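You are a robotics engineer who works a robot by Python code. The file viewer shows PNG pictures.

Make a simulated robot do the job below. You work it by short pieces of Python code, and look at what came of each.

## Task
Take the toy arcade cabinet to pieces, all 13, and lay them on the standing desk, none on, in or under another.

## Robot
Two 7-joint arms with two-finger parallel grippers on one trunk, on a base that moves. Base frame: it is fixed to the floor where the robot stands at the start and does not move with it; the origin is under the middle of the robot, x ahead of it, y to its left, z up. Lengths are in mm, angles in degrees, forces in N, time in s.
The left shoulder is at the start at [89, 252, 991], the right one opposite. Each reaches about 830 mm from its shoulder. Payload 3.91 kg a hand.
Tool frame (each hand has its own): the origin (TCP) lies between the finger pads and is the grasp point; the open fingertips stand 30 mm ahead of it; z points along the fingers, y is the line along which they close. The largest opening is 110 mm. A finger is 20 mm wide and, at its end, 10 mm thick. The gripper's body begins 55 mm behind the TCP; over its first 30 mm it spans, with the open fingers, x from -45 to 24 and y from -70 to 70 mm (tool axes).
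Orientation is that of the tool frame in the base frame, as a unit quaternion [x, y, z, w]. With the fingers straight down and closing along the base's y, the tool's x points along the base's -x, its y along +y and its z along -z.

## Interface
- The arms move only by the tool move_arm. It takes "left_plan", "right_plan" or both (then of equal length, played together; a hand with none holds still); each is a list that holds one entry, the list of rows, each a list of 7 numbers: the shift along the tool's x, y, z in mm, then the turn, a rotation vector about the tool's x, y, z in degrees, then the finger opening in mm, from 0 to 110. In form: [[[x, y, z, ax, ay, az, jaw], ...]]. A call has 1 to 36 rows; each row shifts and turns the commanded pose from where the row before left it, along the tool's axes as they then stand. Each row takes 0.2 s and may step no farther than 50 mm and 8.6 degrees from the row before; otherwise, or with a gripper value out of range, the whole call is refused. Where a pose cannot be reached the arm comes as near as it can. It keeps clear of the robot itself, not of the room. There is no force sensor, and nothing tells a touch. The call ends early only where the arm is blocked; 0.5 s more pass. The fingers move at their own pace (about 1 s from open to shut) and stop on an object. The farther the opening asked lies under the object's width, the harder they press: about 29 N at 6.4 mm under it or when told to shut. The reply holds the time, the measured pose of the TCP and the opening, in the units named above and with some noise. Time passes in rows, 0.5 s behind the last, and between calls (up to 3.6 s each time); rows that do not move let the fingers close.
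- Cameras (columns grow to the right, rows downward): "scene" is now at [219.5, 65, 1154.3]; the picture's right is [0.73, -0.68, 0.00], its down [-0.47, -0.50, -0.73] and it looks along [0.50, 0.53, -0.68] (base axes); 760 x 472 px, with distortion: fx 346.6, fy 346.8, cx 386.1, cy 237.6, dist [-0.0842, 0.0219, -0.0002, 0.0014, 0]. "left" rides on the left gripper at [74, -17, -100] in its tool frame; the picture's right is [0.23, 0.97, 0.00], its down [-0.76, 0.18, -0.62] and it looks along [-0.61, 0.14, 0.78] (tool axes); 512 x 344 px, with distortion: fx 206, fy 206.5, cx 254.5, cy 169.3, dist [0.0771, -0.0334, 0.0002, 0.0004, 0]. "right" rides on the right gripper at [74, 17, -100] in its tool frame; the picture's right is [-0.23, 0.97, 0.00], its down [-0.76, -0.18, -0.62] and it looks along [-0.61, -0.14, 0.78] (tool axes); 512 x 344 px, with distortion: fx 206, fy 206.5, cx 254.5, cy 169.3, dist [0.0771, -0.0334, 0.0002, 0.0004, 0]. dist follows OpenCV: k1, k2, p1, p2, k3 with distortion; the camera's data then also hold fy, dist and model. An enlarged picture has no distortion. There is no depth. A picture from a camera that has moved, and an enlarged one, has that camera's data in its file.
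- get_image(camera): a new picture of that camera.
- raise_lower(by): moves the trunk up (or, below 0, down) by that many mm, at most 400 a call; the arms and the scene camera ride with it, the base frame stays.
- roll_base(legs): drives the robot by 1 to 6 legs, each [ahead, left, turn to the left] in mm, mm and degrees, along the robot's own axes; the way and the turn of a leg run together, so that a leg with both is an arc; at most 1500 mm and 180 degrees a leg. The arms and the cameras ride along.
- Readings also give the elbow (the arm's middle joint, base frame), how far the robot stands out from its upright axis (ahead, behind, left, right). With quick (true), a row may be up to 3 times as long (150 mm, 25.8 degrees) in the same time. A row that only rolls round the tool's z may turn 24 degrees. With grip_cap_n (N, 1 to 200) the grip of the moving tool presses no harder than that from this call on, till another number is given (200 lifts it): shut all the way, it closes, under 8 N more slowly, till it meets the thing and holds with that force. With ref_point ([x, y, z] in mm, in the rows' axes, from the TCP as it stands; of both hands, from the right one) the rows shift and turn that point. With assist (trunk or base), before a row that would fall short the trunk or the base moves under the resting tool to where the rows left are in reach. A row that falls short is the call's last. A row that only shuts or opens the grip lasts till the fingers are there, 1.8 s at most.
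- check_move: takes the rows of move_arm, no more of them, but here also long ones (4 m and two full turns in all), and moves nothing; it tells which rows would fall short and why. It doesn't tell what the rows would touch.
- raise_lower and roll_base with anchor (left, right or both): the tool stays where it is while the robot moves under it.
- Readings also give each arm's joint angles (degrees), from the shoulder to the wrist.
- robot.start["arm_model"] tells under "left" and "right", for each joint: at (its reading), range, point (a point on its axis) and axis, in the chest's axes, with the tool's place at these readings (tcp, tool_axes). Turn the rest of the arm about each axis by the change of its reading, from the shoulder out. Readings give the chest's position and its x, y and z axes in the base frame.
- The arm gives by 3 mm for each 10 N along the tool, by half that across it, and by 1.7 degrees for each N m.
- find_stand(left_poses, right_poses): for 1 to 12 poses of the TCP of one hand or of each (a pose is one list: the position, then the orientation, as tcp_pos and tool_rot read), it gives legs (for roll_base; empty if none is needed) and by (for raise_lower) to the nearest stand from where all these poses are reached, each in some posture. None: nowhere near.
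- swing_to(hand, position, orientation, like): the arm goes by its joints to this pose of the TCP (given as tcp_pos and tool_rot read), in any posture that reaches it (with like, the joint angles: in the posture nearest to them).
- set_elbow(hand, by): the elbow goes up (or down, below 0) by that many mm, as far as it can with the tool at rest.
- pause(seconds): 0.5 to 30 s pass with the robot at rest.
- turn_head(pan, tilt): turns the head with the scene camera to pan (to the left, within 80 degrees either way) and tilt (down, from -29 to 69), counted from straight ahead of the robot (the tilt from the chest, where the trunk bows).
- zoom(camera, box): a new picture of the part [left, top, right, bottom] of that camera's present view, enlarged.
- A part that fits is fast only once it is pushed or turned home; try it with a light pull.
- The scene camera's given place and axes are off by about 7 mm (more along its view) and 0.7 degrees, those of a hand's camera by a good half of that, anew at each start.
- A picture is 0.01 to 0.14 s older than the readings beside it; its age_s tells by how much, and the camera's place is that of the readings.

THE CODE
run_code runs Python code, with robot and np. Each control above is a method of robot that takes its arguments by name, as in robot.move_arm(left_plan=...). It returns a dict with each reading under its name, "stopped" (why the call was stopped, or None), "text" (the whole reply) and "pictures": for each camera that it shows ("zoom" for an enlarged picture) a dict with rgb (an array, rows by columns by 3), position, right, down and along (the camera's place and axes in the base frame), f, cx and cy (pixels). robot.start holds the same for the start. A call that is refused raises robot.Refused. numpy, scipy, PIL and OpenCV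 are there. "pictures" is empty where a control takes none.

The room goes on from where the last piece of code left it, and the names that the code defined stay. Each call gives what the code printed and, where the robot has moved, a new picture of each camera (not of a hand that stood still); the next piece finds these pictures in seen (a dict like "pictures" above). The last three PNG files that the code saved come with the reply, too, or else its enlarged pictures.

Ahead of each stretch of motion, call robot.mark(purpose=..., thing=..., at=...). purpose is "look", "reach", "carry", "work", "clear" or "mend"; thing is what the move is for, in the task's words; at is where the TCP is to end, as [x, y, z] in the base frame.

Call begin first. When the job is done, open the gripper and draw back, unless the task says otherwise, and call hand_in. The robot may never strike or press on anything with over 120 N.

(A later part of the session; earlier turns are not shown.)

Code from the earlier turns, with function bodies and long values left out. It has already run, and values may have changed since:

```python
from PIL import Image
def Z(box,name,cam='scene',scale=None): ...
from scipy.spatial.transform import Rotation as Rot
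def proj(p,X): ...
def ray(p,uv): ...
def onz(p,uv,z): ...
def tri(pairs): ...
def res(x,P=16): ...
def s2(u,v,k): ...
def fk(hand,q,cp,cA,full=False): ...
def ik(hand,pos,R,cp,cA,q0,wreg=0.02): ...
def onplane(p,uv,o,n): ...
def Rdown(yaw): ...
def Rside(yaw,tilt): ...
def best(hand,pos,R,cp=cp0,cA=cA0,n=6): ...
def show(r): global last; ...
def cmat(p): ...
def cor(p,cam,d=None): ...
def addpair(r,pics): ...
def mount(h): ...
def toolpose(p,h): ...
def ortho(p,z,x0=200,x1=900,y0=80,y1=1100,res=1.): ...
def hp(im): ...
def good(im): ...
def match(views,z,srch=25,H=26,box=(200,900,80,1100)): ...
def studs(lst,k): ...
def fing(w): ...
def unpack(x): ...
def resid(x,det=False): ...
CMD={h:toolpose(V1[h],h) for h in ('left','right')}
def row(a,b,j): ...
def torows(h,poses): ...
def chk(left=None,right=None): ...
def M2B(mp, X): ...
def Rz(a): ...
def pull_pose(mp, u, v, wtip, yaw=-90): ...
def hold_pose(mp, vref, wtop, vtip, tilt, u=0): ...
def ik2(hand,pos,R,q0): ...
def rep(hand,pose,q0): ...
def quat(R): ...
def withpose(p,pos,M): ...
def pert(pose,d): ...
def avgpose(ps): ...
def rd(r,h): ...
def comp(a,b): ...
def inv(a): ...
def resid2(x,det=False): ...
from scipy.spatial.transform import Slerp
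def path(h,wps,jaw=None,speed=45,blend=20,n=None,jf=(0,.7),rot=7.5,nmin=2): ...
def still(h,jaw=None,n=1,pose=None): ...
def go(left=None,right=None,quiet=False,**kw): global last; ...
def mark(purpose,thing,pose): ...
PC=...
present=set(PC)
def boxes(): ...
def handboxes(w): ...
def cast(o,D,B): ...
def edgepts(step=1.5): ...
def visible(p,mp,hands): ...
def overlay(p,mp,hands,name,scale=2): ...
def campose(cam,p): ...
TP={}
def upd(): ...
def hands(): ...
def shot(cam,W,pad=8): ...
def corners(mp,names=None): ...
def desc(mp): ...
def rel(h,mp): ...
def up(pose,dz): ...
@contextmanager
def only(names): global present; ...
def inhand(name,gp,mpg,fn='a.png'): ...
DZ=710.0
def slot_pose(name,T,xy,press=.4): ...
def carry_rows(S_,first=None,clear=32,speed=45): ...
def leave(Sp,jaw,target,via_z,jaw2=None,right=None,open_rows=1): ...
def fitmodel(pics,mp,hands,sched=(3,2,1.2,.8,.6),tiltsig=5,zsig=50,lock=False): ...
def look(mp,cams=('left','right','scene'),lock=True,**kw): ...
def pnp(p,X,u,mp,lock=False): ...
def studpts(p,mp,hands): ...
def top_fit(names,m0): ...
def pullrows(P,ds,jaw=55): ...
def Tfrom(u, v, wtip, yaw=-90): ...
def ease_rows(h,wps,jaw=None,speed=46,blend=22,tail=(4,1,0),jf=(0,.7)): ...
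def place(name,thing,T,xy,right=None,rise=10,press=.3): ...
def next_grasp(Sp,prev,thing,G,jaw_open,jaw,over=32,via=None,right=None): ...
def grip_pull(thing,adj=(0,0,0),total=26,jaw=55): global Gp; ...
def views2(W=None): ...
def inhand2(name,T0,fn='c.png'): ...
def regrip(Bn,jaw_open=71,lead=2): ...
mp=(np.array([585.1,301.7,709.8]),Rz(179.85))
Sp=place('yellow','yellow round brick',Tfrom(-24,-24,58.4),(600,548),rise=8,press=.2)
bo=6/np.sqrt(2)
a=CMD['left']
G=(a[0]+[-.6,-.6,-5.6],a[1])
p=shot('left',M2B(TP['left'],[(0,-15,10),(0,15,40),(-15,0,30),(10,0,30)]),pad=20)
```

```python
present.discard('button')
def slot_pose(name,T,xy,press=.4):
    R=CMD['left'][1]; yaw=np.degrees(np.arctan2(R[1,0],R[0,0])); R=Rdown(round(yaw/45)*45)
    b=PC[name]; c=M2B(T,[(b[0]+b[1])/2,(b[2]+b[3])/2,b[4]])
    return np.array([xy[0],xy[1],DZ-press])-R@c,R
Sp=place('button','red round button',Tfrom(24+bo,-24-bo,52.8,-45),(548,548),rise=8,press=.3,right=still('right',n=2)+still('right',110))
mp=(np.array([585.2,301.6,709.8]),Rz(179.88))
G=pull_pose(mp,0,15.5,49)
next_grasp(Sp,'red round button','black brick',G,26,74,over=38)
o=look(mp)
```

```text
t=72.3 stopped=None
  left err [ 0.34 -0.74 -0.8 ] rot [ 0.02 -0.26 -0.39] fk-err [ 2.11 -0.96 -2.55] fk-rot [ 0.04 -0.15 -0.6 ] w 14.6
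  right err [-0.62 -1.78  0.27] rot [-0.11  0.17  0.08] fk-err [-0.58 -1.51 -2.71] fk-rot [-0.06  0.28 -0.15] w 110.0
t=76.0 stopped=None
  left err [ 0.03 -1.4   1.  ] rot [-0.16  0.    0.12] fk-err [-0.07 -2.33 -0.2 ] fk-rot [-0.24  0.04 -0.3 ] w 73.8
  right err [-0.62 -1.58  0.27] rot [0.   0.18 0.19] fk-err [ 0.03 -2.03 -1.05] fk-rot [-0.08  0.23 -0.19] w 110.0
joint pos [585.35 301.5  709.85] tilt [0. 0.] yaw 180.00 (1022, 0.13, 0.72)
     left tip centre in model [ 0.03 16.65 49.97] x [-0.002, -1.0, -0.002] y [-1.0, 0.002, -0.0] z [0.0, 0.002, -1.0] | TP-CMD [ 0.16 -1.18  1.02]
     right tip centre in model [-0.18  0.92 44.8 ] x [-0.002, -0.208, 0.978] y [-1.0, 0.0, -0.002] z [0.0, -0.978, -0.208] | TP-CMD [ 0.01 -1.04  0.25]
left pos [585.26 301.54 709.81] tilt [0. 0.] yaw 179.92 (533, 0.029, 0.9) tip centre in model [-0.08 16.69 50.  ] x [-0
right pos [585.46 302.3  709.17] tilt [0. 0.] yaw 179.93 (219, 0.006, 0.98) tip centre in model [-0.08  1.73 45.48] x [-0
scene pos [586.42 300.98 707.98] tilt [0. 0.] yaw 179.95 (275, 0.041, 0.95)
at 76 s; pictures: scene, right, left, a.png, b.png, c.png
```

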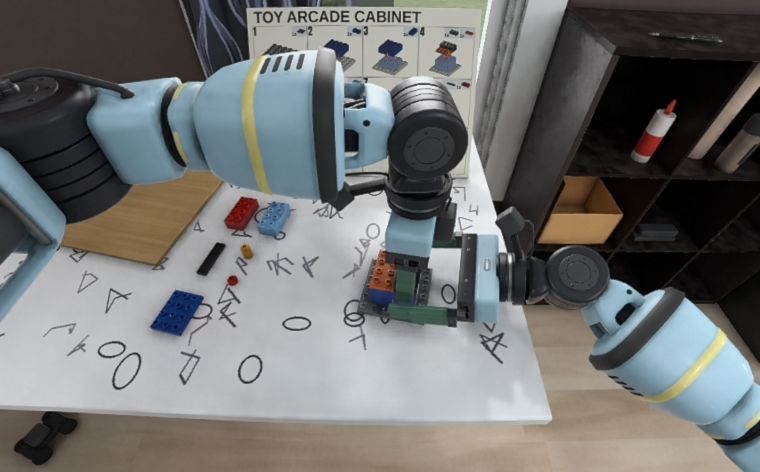

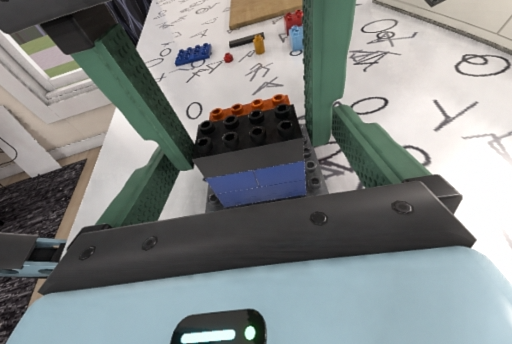

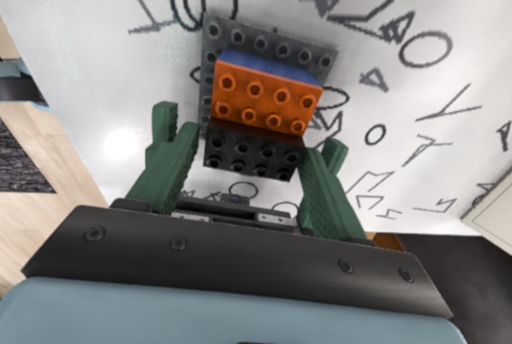

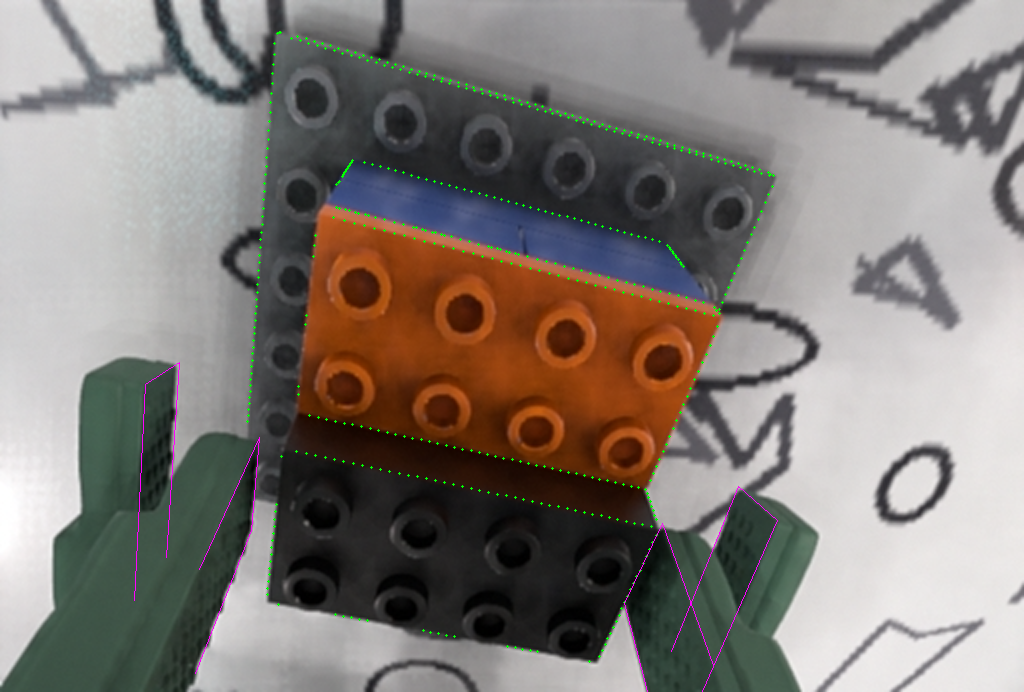

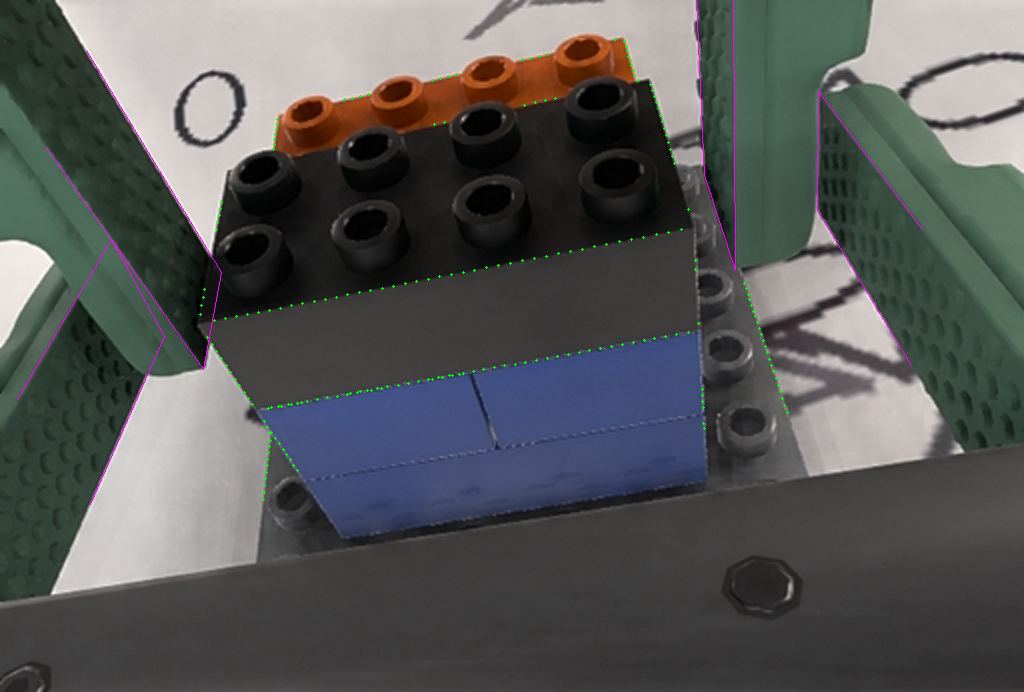

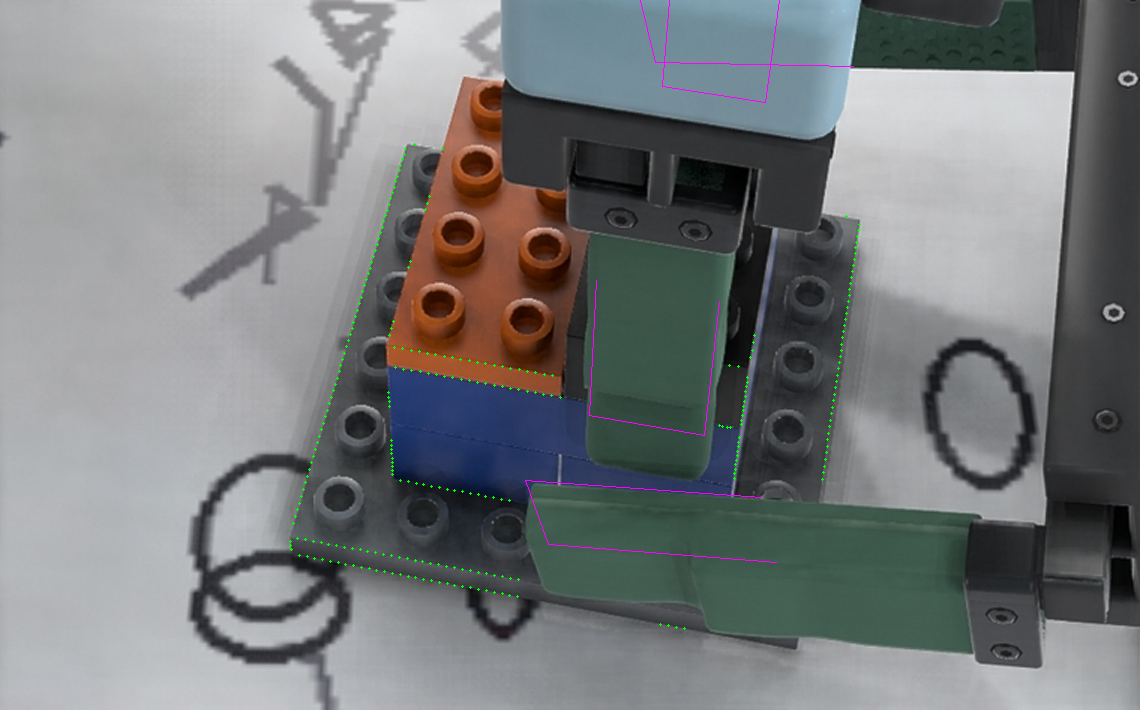

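```python
H=84
mpA=(mp[0]+[0,0,H],mp[1])
Bp=hold_pose(mpA,0,9.5,-27,0)
a=CMD['left'];G=(a[0]+[0,0,-.8],a[1])
Lr=[(*up(G,H*k),55) for k in (.05,.18,.38,.6,.8,.94,1)]
b=CMD['right'];sl=Slerp([0,1],Rot.from_matrix([b[1],Bp[1]]))
Rr=[(b[0]+(Bp[0]-b[0])*k,sl(k).as_matrix(),110) for k in (.02,.12,.3,.55,.78,.93,1)]
r=chk(Lr,Rr)
assert 'every row is in reach' in r['text']
mark('carry','toy arcade cabinet (base plate into the right hand)',up(G,H))
go(left=[(*G,74),(*G,55)])
go(left=Lr,right=Rr)
o=look(mpA)
```

```text
every row is in reach
t=76.7 stopped=None
  left err [-0.97 -1.7   0.6 ] rot [-0.16  0.    0.12] fk-err [-0.11 -2.21 -0.75] fk-rot [-0.21  0.05 -0.31] w 63.1
  right err [-0.52 -1.68  0.37] rot [-0.11  0.17  0.08] fk-err [ 0.03 -2.03 -1.05] fk-rot [-0.08  0.23 -0.19] w 110.0
t=78.5 stopped=None
  left err [-0.77 -0.   -0.1 ] rot [-0.16  0.    0.12] fk-err [-0.86 -0.23 -1.43] fk-rot [-0.21  0.05 -0.31] w 63.1
  right err [ 0.71 -1.5  -1.  ] rot [0.11 0.11 0.12] fk-err [ 1.17 -1.67 -1.88] fk-rot [ 0.12  0.14 -0.17] w 110.0
joint pos [584.08 303.07 792.6 ] tilt [0. 0.] yaw 179.91 (997, 0.125, 0.8)
     left tip centre in model [-0.12 16.62 49.15] x [-0.0, -1.0, -0.002] y [-1.0, 0.0, -0.001] z [0.001, 0.002, -1.0] | TP-CMD [-0.97  0.43 -0.24]
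     right tip centre in model [ -2.01 -24.31  -0.42] x [-0.001, 0.002, 1.0] y [-1.0, -0.002, -0.001] z [0.002, -1.0, 0.002] | TP-CMD [ 0.95 -1.22 -1.18]
left pos [583.98 303.08 792.39] tilt [0. 0.] yaw 179.93 (499, 0.03, 0.94) tip centre in model [-0.22 16.62 49.37] x [-0
right pos [584.16 304.21 792.24] tilt [0. 0.] yaw 179.96 (203, 0.044, 0.98) tip centre in model [ -1.96 -23.17  -0.06] x 
scene pos [585.36 303.03 791.24] tilt [0. 0.] yaw 179.88 (302, 0.042, 0.99)
at 79 s; pictures: scene, right, left, a.png, b.png, c.png
```

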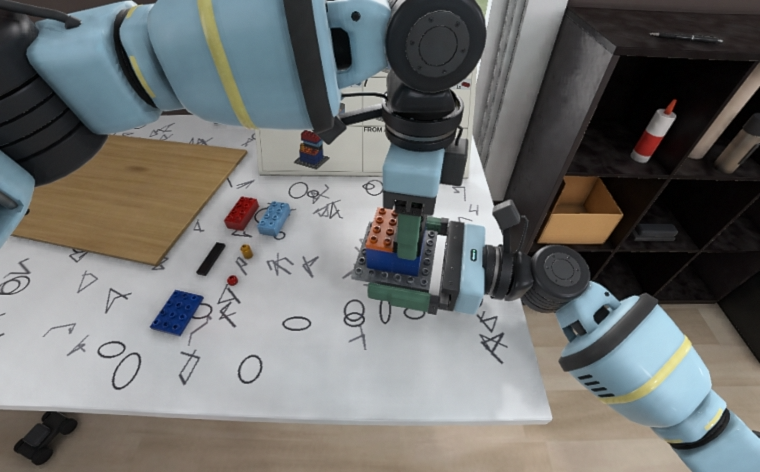

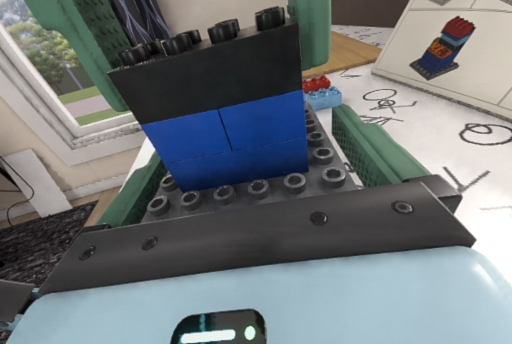

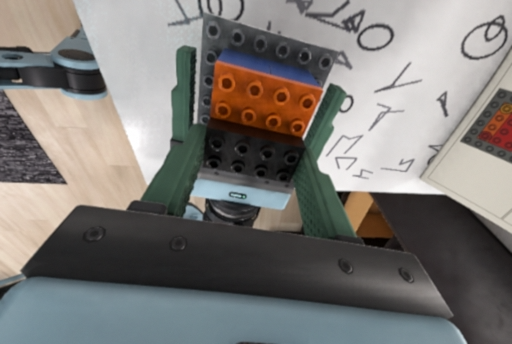

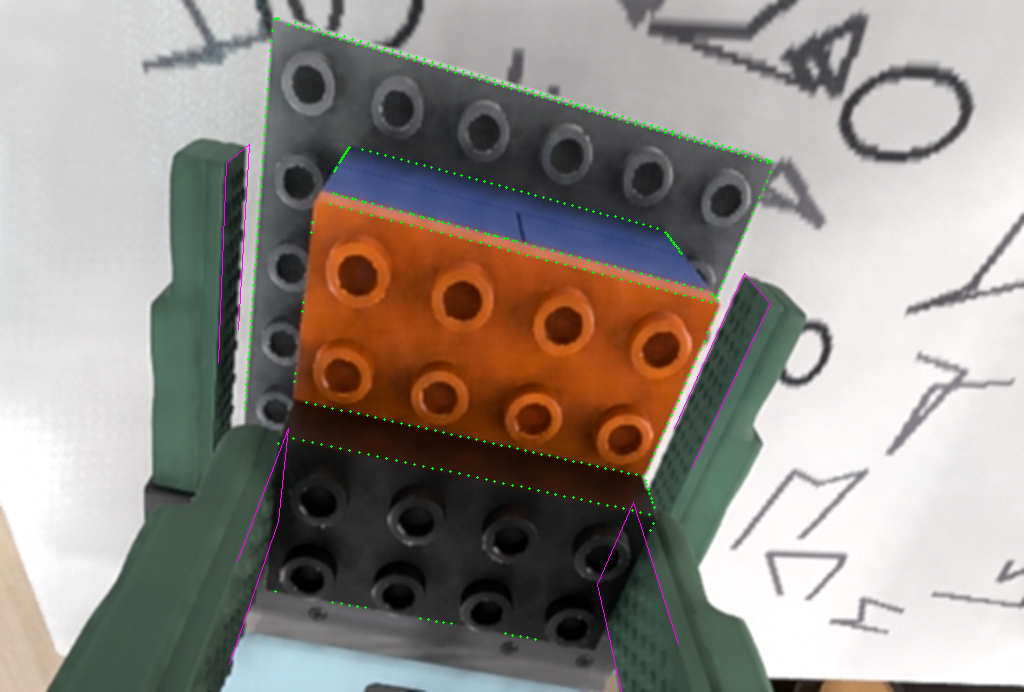

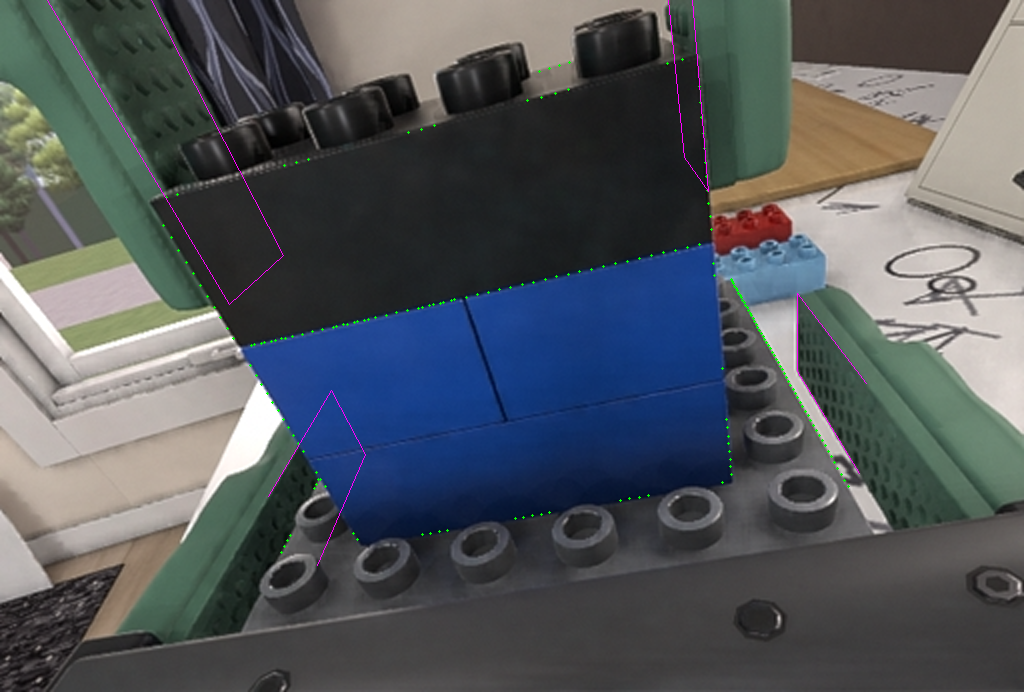

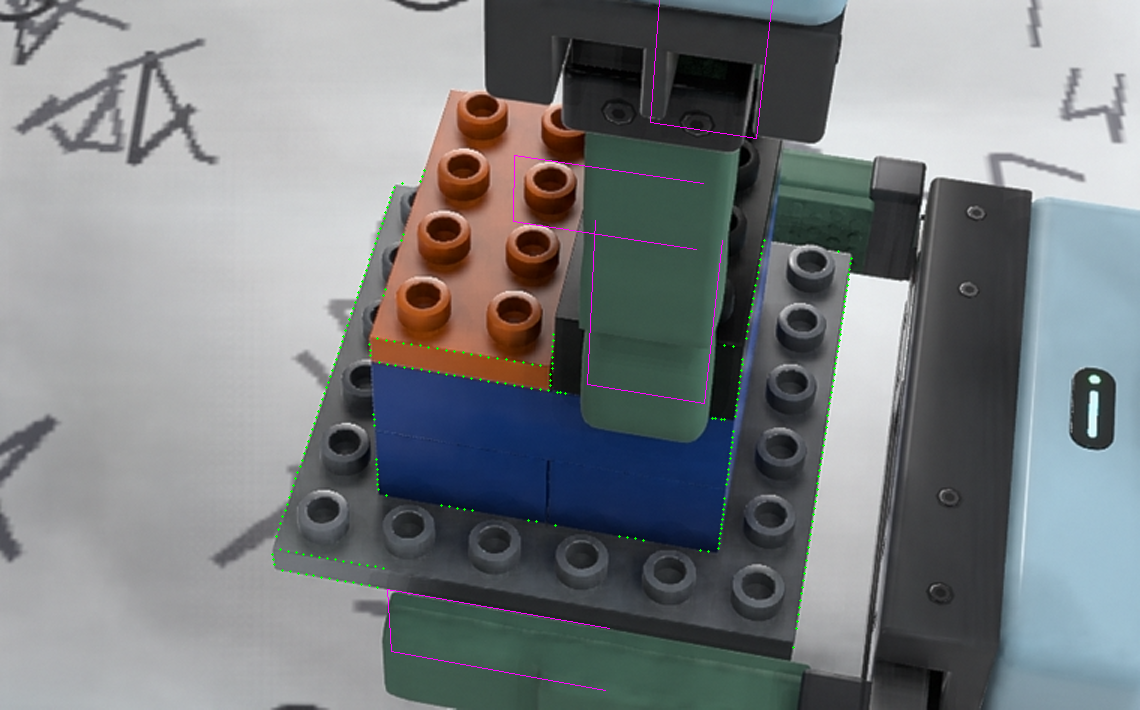

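```python
b=CMD['right'];Bp=(b[0]+[-1.9,1.5,0],b[1])
G=CMD['left'];Gp=G
mark('work','black brick',up(G,28))
go(right=[(*Bp,110),(*Bp,86)])
upd();TM=comp(inv(TP['right']),o['joint'])
r=go(left=pullrows(G,(2,5.5,9.5,13.5,17.5,21.5,25,28)))
mpA=o['joint'];views2(corners(mpA))
```

```text
t=79.3 stopped=None
  left err [-0.67 -0.    0.2 ] rot [-0.24  0.24 -0.04] fk-err [-1.09 -0.25 -0.78] fk-rot [-0.28  0.24 -0.34] w 63.1
  right err [ 0.61 -0.7  -0.5 ] rot [0.06 0.06 0.06] fk-err [ 0.58 -1.33 -1.44] fk-rot [ 0.14  0.11 -0.12] w 95.2
t=81.5 stopped=None
  left err [ 0.23 -1.6   0.6 ] rot [-0.24  0.08  0.04] fk-err [ 0.63 -0.64 -0.  ] fk-rot [-0.19  0.02 -0.21] w 63.1
  right err [ 0.21  0.2  -0.3 ] rot [-0.    0.    0.12] fk-err [ 0.4  -1.85 -1.31] fk-rot [ 0.11  0.06 -0.12] w 95.1
at 81 s; pictures: scene, right, left, a.png, b.png
```

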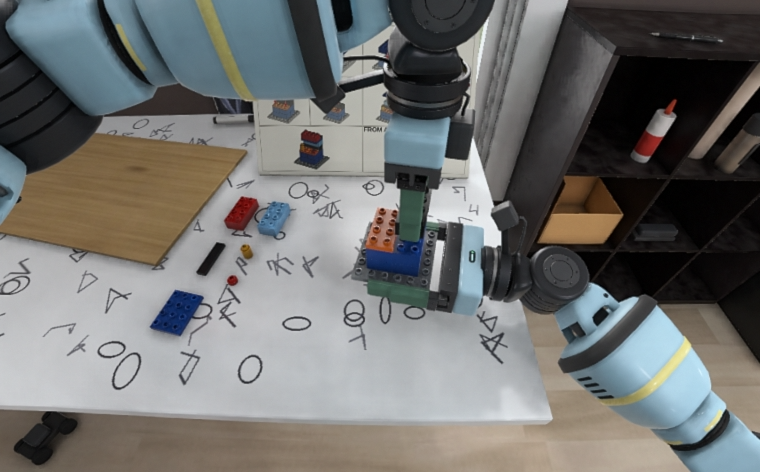

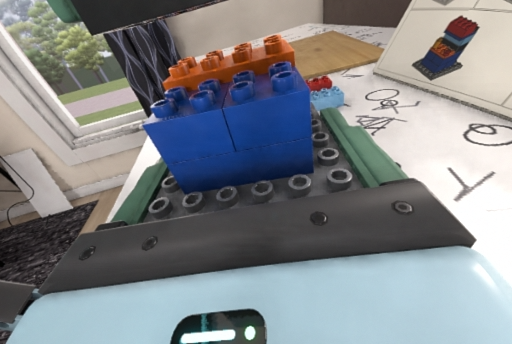

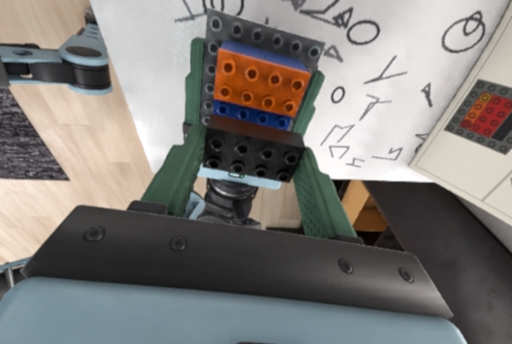

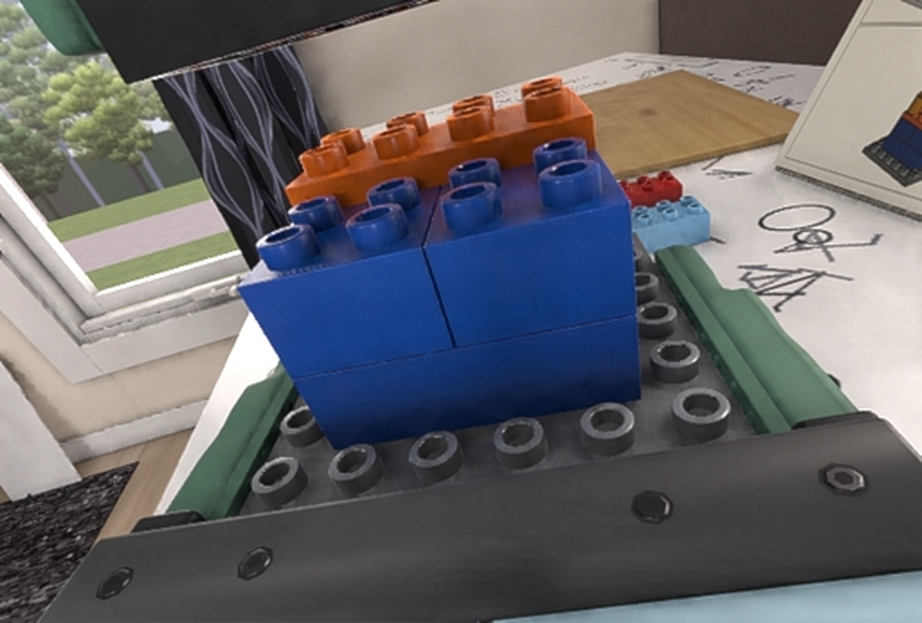

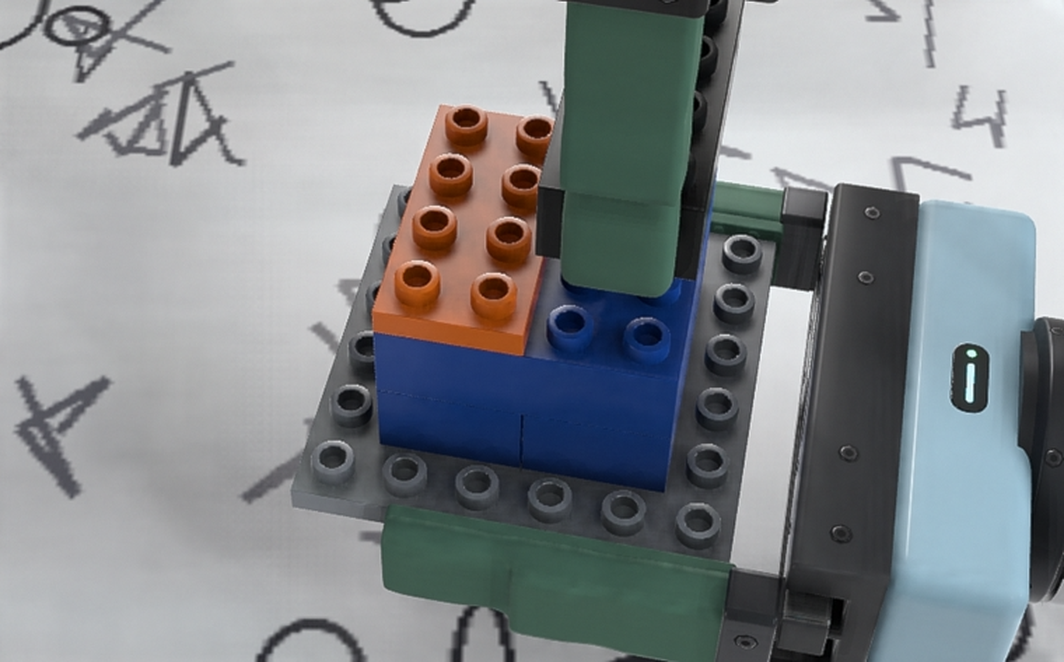

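```python
present.discard('black')
T=inhand2('black',Tfrom(0,16.6,49.3))
o=look(mpA,('right','scene'),lock=False)
assert abs(T[1][2,2]+1)<.002
mpA=(np.array([584.1,302.8,793.0]),Rz(179.93))
Sp=place('black','black brick',T,(470,535),rise=3)
G=pull_pose(mpA,0,-16,46.6)
next_grasp(Sp,'black brick','orange plate',G,74,74,over=30)
o=look(mpA,lock=False)
```

```text
black in hand (8, np.float64(0.22)) tip centre in model [-0.25 16.47 48.87] x [0.006, -1.0, 0.014] y [-1.0, -0.006, 0.008] z [-0.008, -0.015, -1.0]
joint pos [583.93 302.72 793.57] tilt [-0.12  0.76] yaw 180.18 (535, 0.181, 0.66)
     left tip centre in model [-1.87 18.31 76.97] x [-0.005, -1.0, 0.009] y [-1.0, 0.005, -0.002] z [0.002, -0.009, -1.0] | TP-CMD [ 0.54 -0.54  0.78]
     right tip centre in model [ -0.31 -26.74  -0.29] x [-0.001, 0.014, 1.0] y [-1.0, 0.002, -0.001] z [-0.002, -1.0, 0.014] | TP-CMD [ 0.88 -0.64 -0.38]
right pos [584.04 304.15 793.48] tilt [0.16 0.24] yaw 179.99 (183, 0.048, 0.97) tip centre in model [ -0.11 -25.31  -0.44] x 
scene pos [584.37 302.93 791.73] tilt [0.45 0.29] yaw 179.97 (356, 0.061, 0.95) 
t=84.0 stopped=None
  left err [0.52 1.52 2.52] rot [0.24 0.08 0.  ] fk-err [ 2.09  1.27 -1.45] fk-rot [ 0.16  0.11 -0.37] w 63.1
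  right err [ 0.31  0.1  -0.2 ] rot [0.06 0.06 0.18] fk-err [ 0.54 -1.8  -3.92] fk-rot [ 0.08  0.2  -0.15] w 95.1
t=87.3 stopped=None
  left err [ 1.88  0.   -0.1 ] rot [ 0.16 -0.   -0.17] fk-err [ 2.02 -0.23 -0.49] fk-rot [ 0.17 -0.   -0.39] w 74.0
  right err [ 0.31 -0.   -0.2 ] rot [0.11 0.11 0.12] fk-err [ 0.04 -1.28 -0.52] fk-rot [ 0.12  0.04 -0.07] w 95.1
joint pos [584.16 302.91 793.54] tilt [-0.06  0.36] yaw 180.17 (905, 0.175, 0.64)
     left tip centre in model [ -2.51 -16.68  46.26] x [-0.007, -1.0, 0.011] y [-1.0, 0.007, -0.0] z [0.0, -0.011, -1.0] | TP-CMD [2.43 0.96 0.09]
     right tip centre in model [ -0.19 -26.35  -0.32] x [-0.001, 0.008, 1.0] y [-1.0, 0.002, -0.001] z [-0.002, -1.0, 0.008] | TP-CMD [ 1.   -0.84 -0.28]
left pos [583.97 303.55 794.21] tilt [0.1  0.09] yaw 179.85 (390, 0.039, 0.99) tip centre in model [ -2.48 -16.27  45.51] x 
right pos [584.11 304.   793.53] tilt [0.32 0.12] yaw 180.02 (182, 0.054, 0.96) tip centre in model [ -0.18 -25.26  -0.42] x 
scene pos [584.78 302.83 791.54] tilt [0.33 0.39] yaw 179.93 (330, 0.064, 0.96)
at 87 s; pictures: scene, left, a.png, b.png, c.png
```

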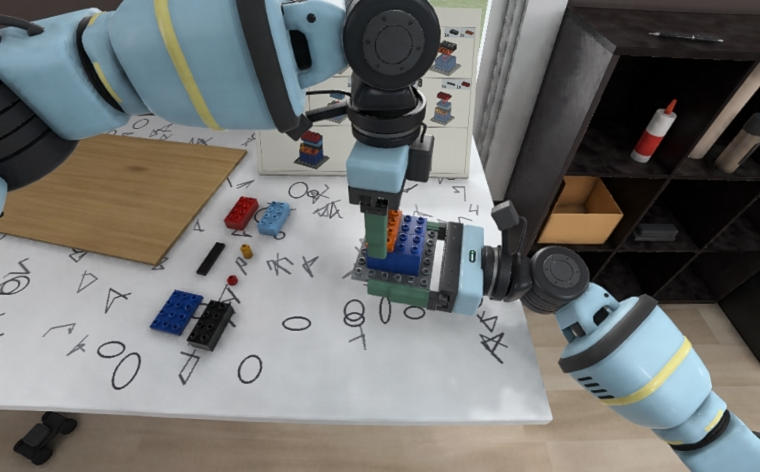

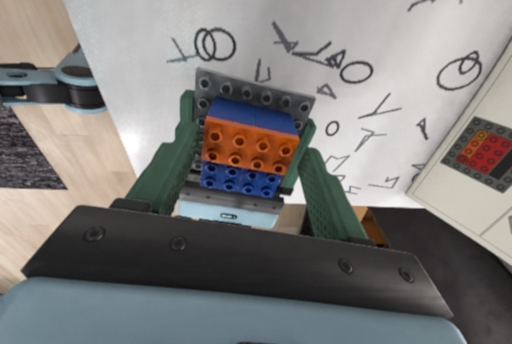

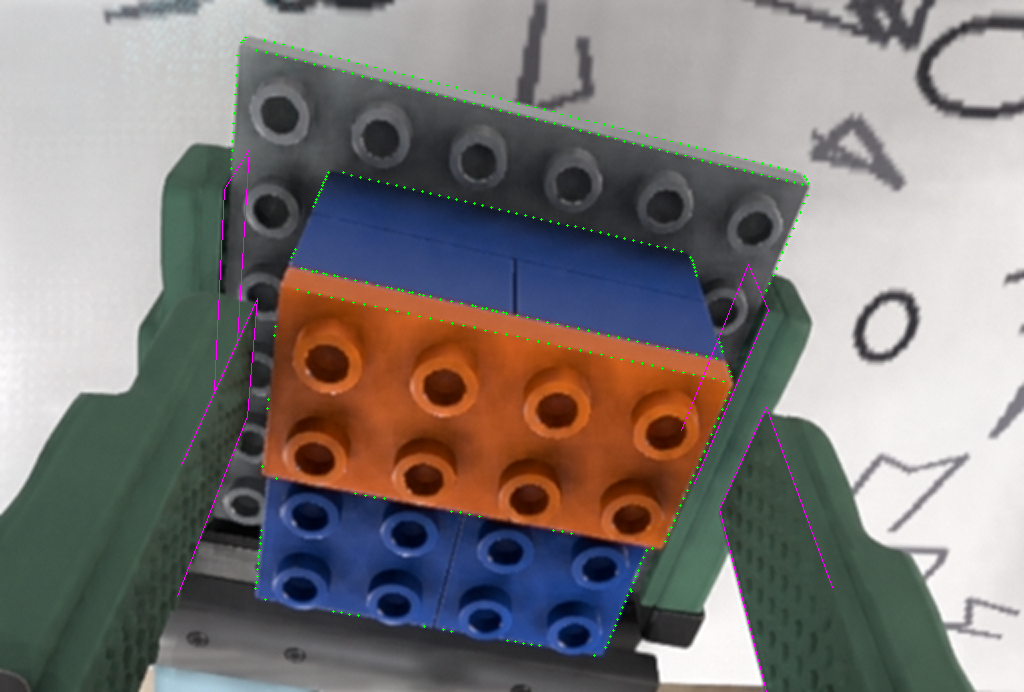

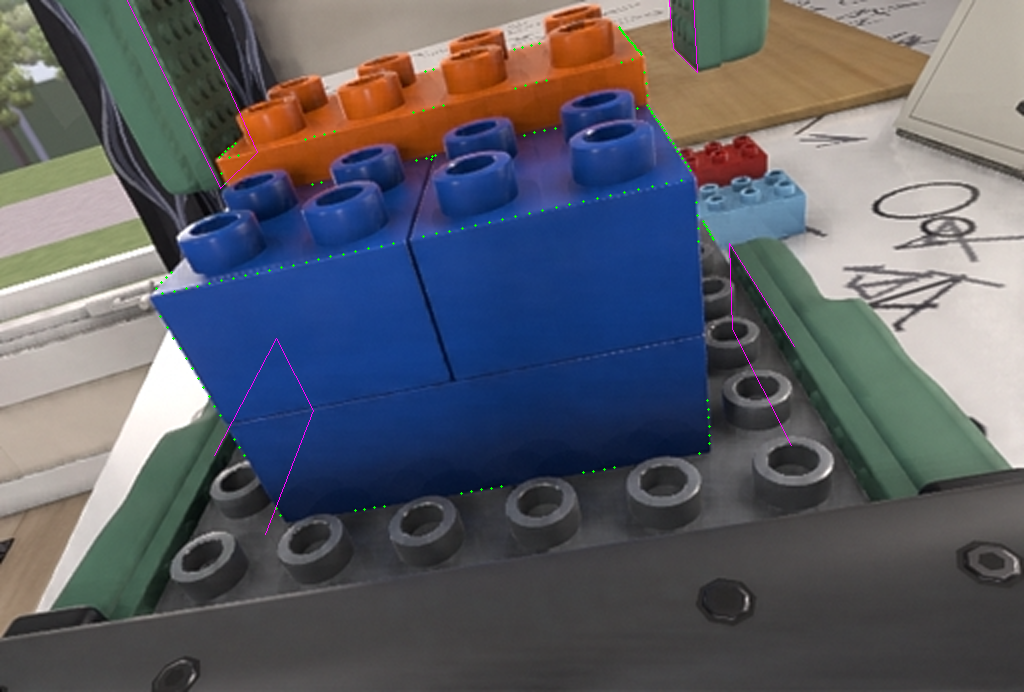

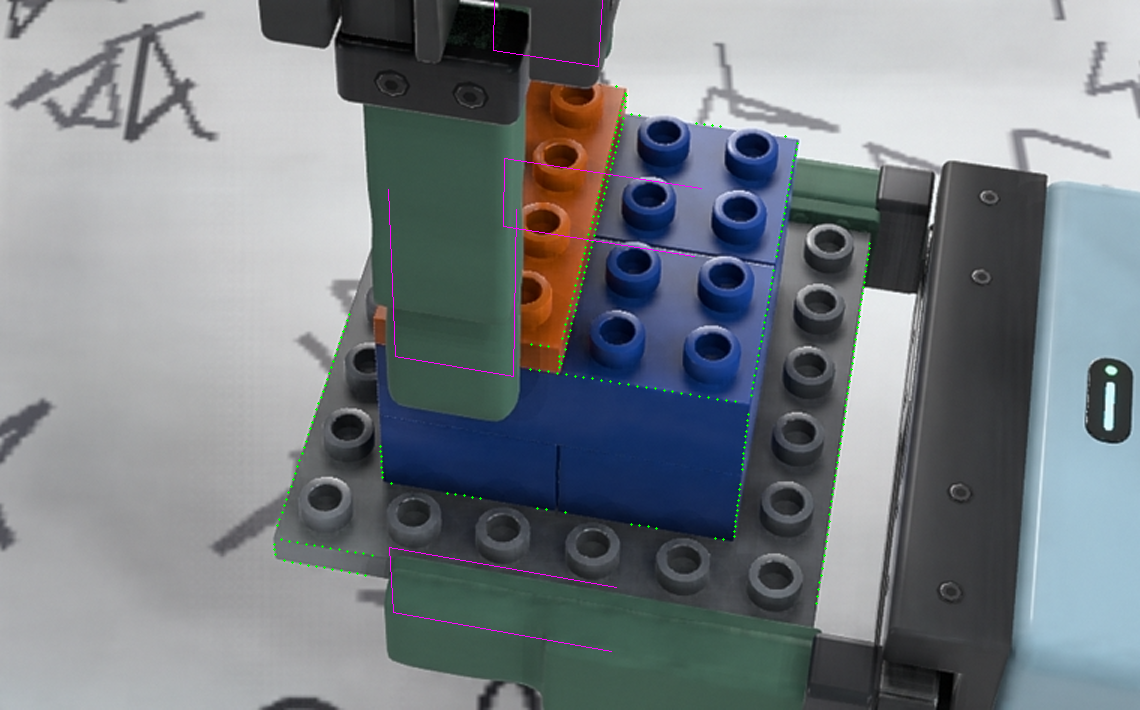

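```python
r=grip_pull('orange plate',adj=(-1.6,0,.5),total=30);views2(corners(mpA))
T=inhand2('orange',Tfrom(0,-16,46.2))
```

```text
t=88.0 stopped=None
  left err [ 1.68  1.   -1.5 ] rot [0.24 0.08 0.07] fk-err [ 1.55 -0.26 -2.83] fk-rot [ 0.22  0.19 -0.32] w 62.8
  right err [ 0.51 -0.1  -0.4 ] rot [0.17 0.17 0.18] fk-err [ 0.02 -1.56 -3.38] fk-rot [ 0.13  0.14 -0.08] w 95.1
t=90.1 stopped=None
  left err [ 0.38 -1.2   0.9 ] rot [-0.16  0.   -0.09] fk-err [ 1.12 -1.4  -1.97] fk-rot [-0.12  0.06 -0.36] w 62.8
  right err [ 0.31  0.1  -0.2 ] rot [0.17 0.06 0.18] fk-err [ 0.02 -1.56 -3.38] fk-rot [ 0.13  0.24 -0.08] w 95.1
orange in hand (8, np.float64(0.09)) tip centre in model [ -0.15 -16.66  46.72] x [0.005, -1.0, 0.023] y [-1.0, -0.005, 0.01] z [-0.01, -0.023, -1.0]
at 90 s; pictures: scene, left, a.png, b.png, c.png
```

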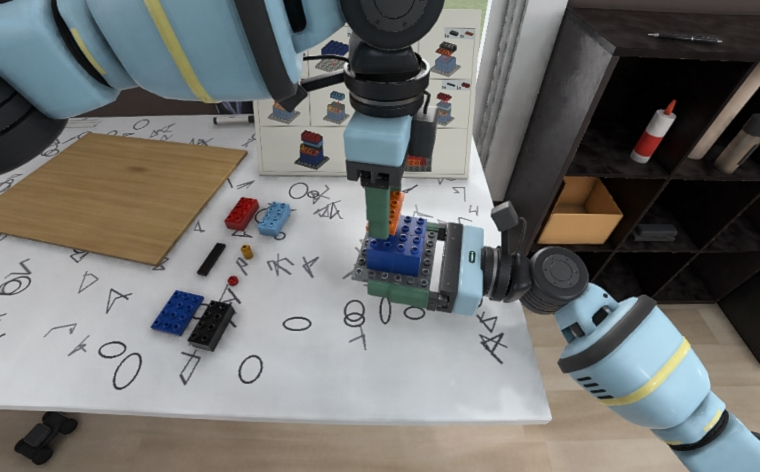

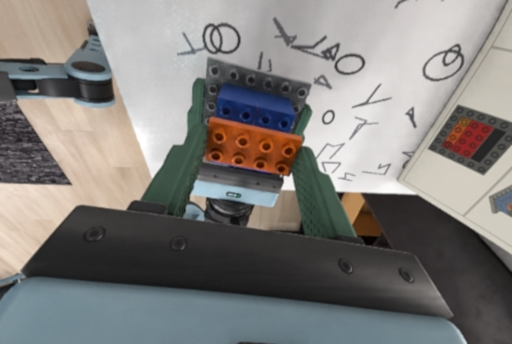

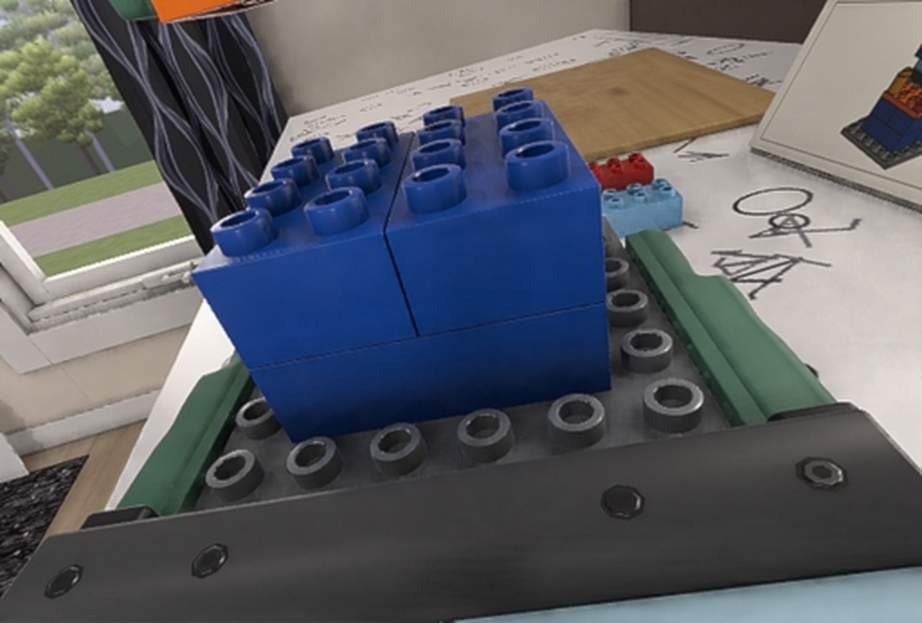

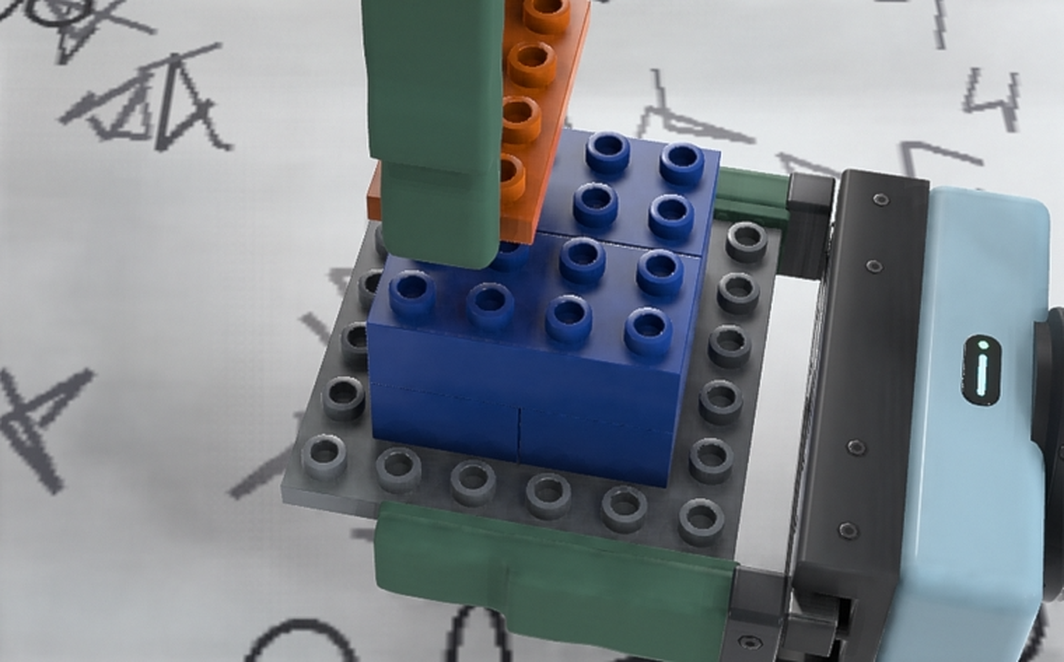

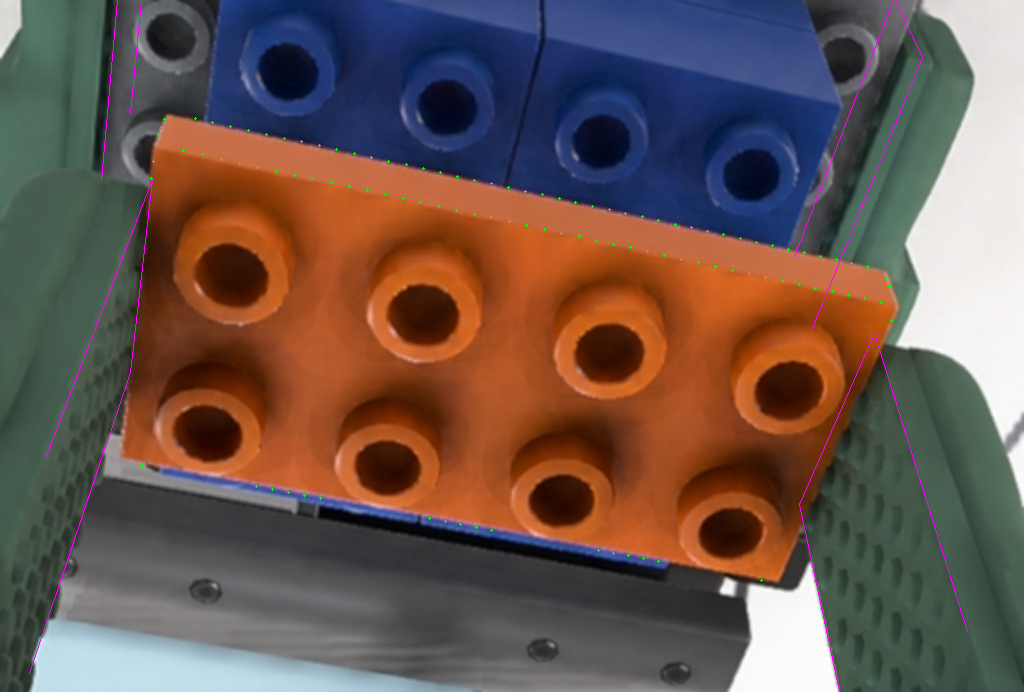

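```python
present.discard('orange')
mpA=(np.array([584.0,303.2,793.6]),Rz(179.9))
Sp=place('orange','orange plate',T,(680,475),rise=2)
G=pull_pose(mpA,-16,0,29.5,yaw=0)
next_grasp(Sp,'orange plate','upper blue brick',G,74,76,over=36)
o=look(mpA,lock=False)
```

```text
t=92.6 stopped=None
  left err [ 2.23 -1.21  0.59] rot [-0.08 -0.08 -0.16] fk-err [ 2.25 -0.33 -2.45] fk-rot [-0.06  0.09 -0.33] w 62.8
  right err [ 0.31 -0.   -0.3 ] rot [0.06 0.06 0.29] fk-err [ 0.54 -1.8  -3.92] fk-rot [ 0.08  0.2  -0.15] w 95.1
t=97.4 stopped=None
  left err [-0.6  -0.37 -1.1 ] rot [ 0.    0.   -0.24] fk-err [ 0.05 -0.71 -3.58] fk-rot [ 0.03  0.14 -0.41] w 76.1
  right err [ 0.31 -0.   -0.2 ] rot [0.06 0.06 0.18] fk-err [ 0.02 -1.56 -3.38] fk-rot [ 0.13  0.14 -0.08] w 95.1
joint pos [583.51 302.77 793.38] tilt [0.1 0.5] yaw 179.84 (614, 0.126, 0.67)
     left tip centre in model [-15.9    0.07  29.01] x [1.0, -0.003, -0.001] y [-0.003, -1.0, 0.008] z [-0.001, -0.008, -1.0] | TP-CMD [-0.5  -0.24 -0.73]
     right tip centre in model [ -0.67 -26.54  -0.11] x [0.002, 0.01, 1.0] y [-1.0, -0.004, 0.002] z [0.004, -1.0, 0.01] | TP-CMD [ 1.   -0.79 -0.29]
left pos [583.58 303.27 792.96] tilt [ 0.09 -0.09] yaw 179.99 (268, 0.015, 0.96) tip centre in model [-15.84   0.32  29.44] x 
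right pos [584.23 303.86 793.4 ] tilt [0.22 0.49] yaw 179.87 (82, 0.033, 0.89) tip centre in model [  0.02 -25.45  -0.15] x 
scene pos [584.16 302.84 791.61] tilt [1.42 0.4 ] yaw 180.01 (284, 0.043, 0.96)
at 97 s; pictures: scene, left, a.png, b.png, c.png
```

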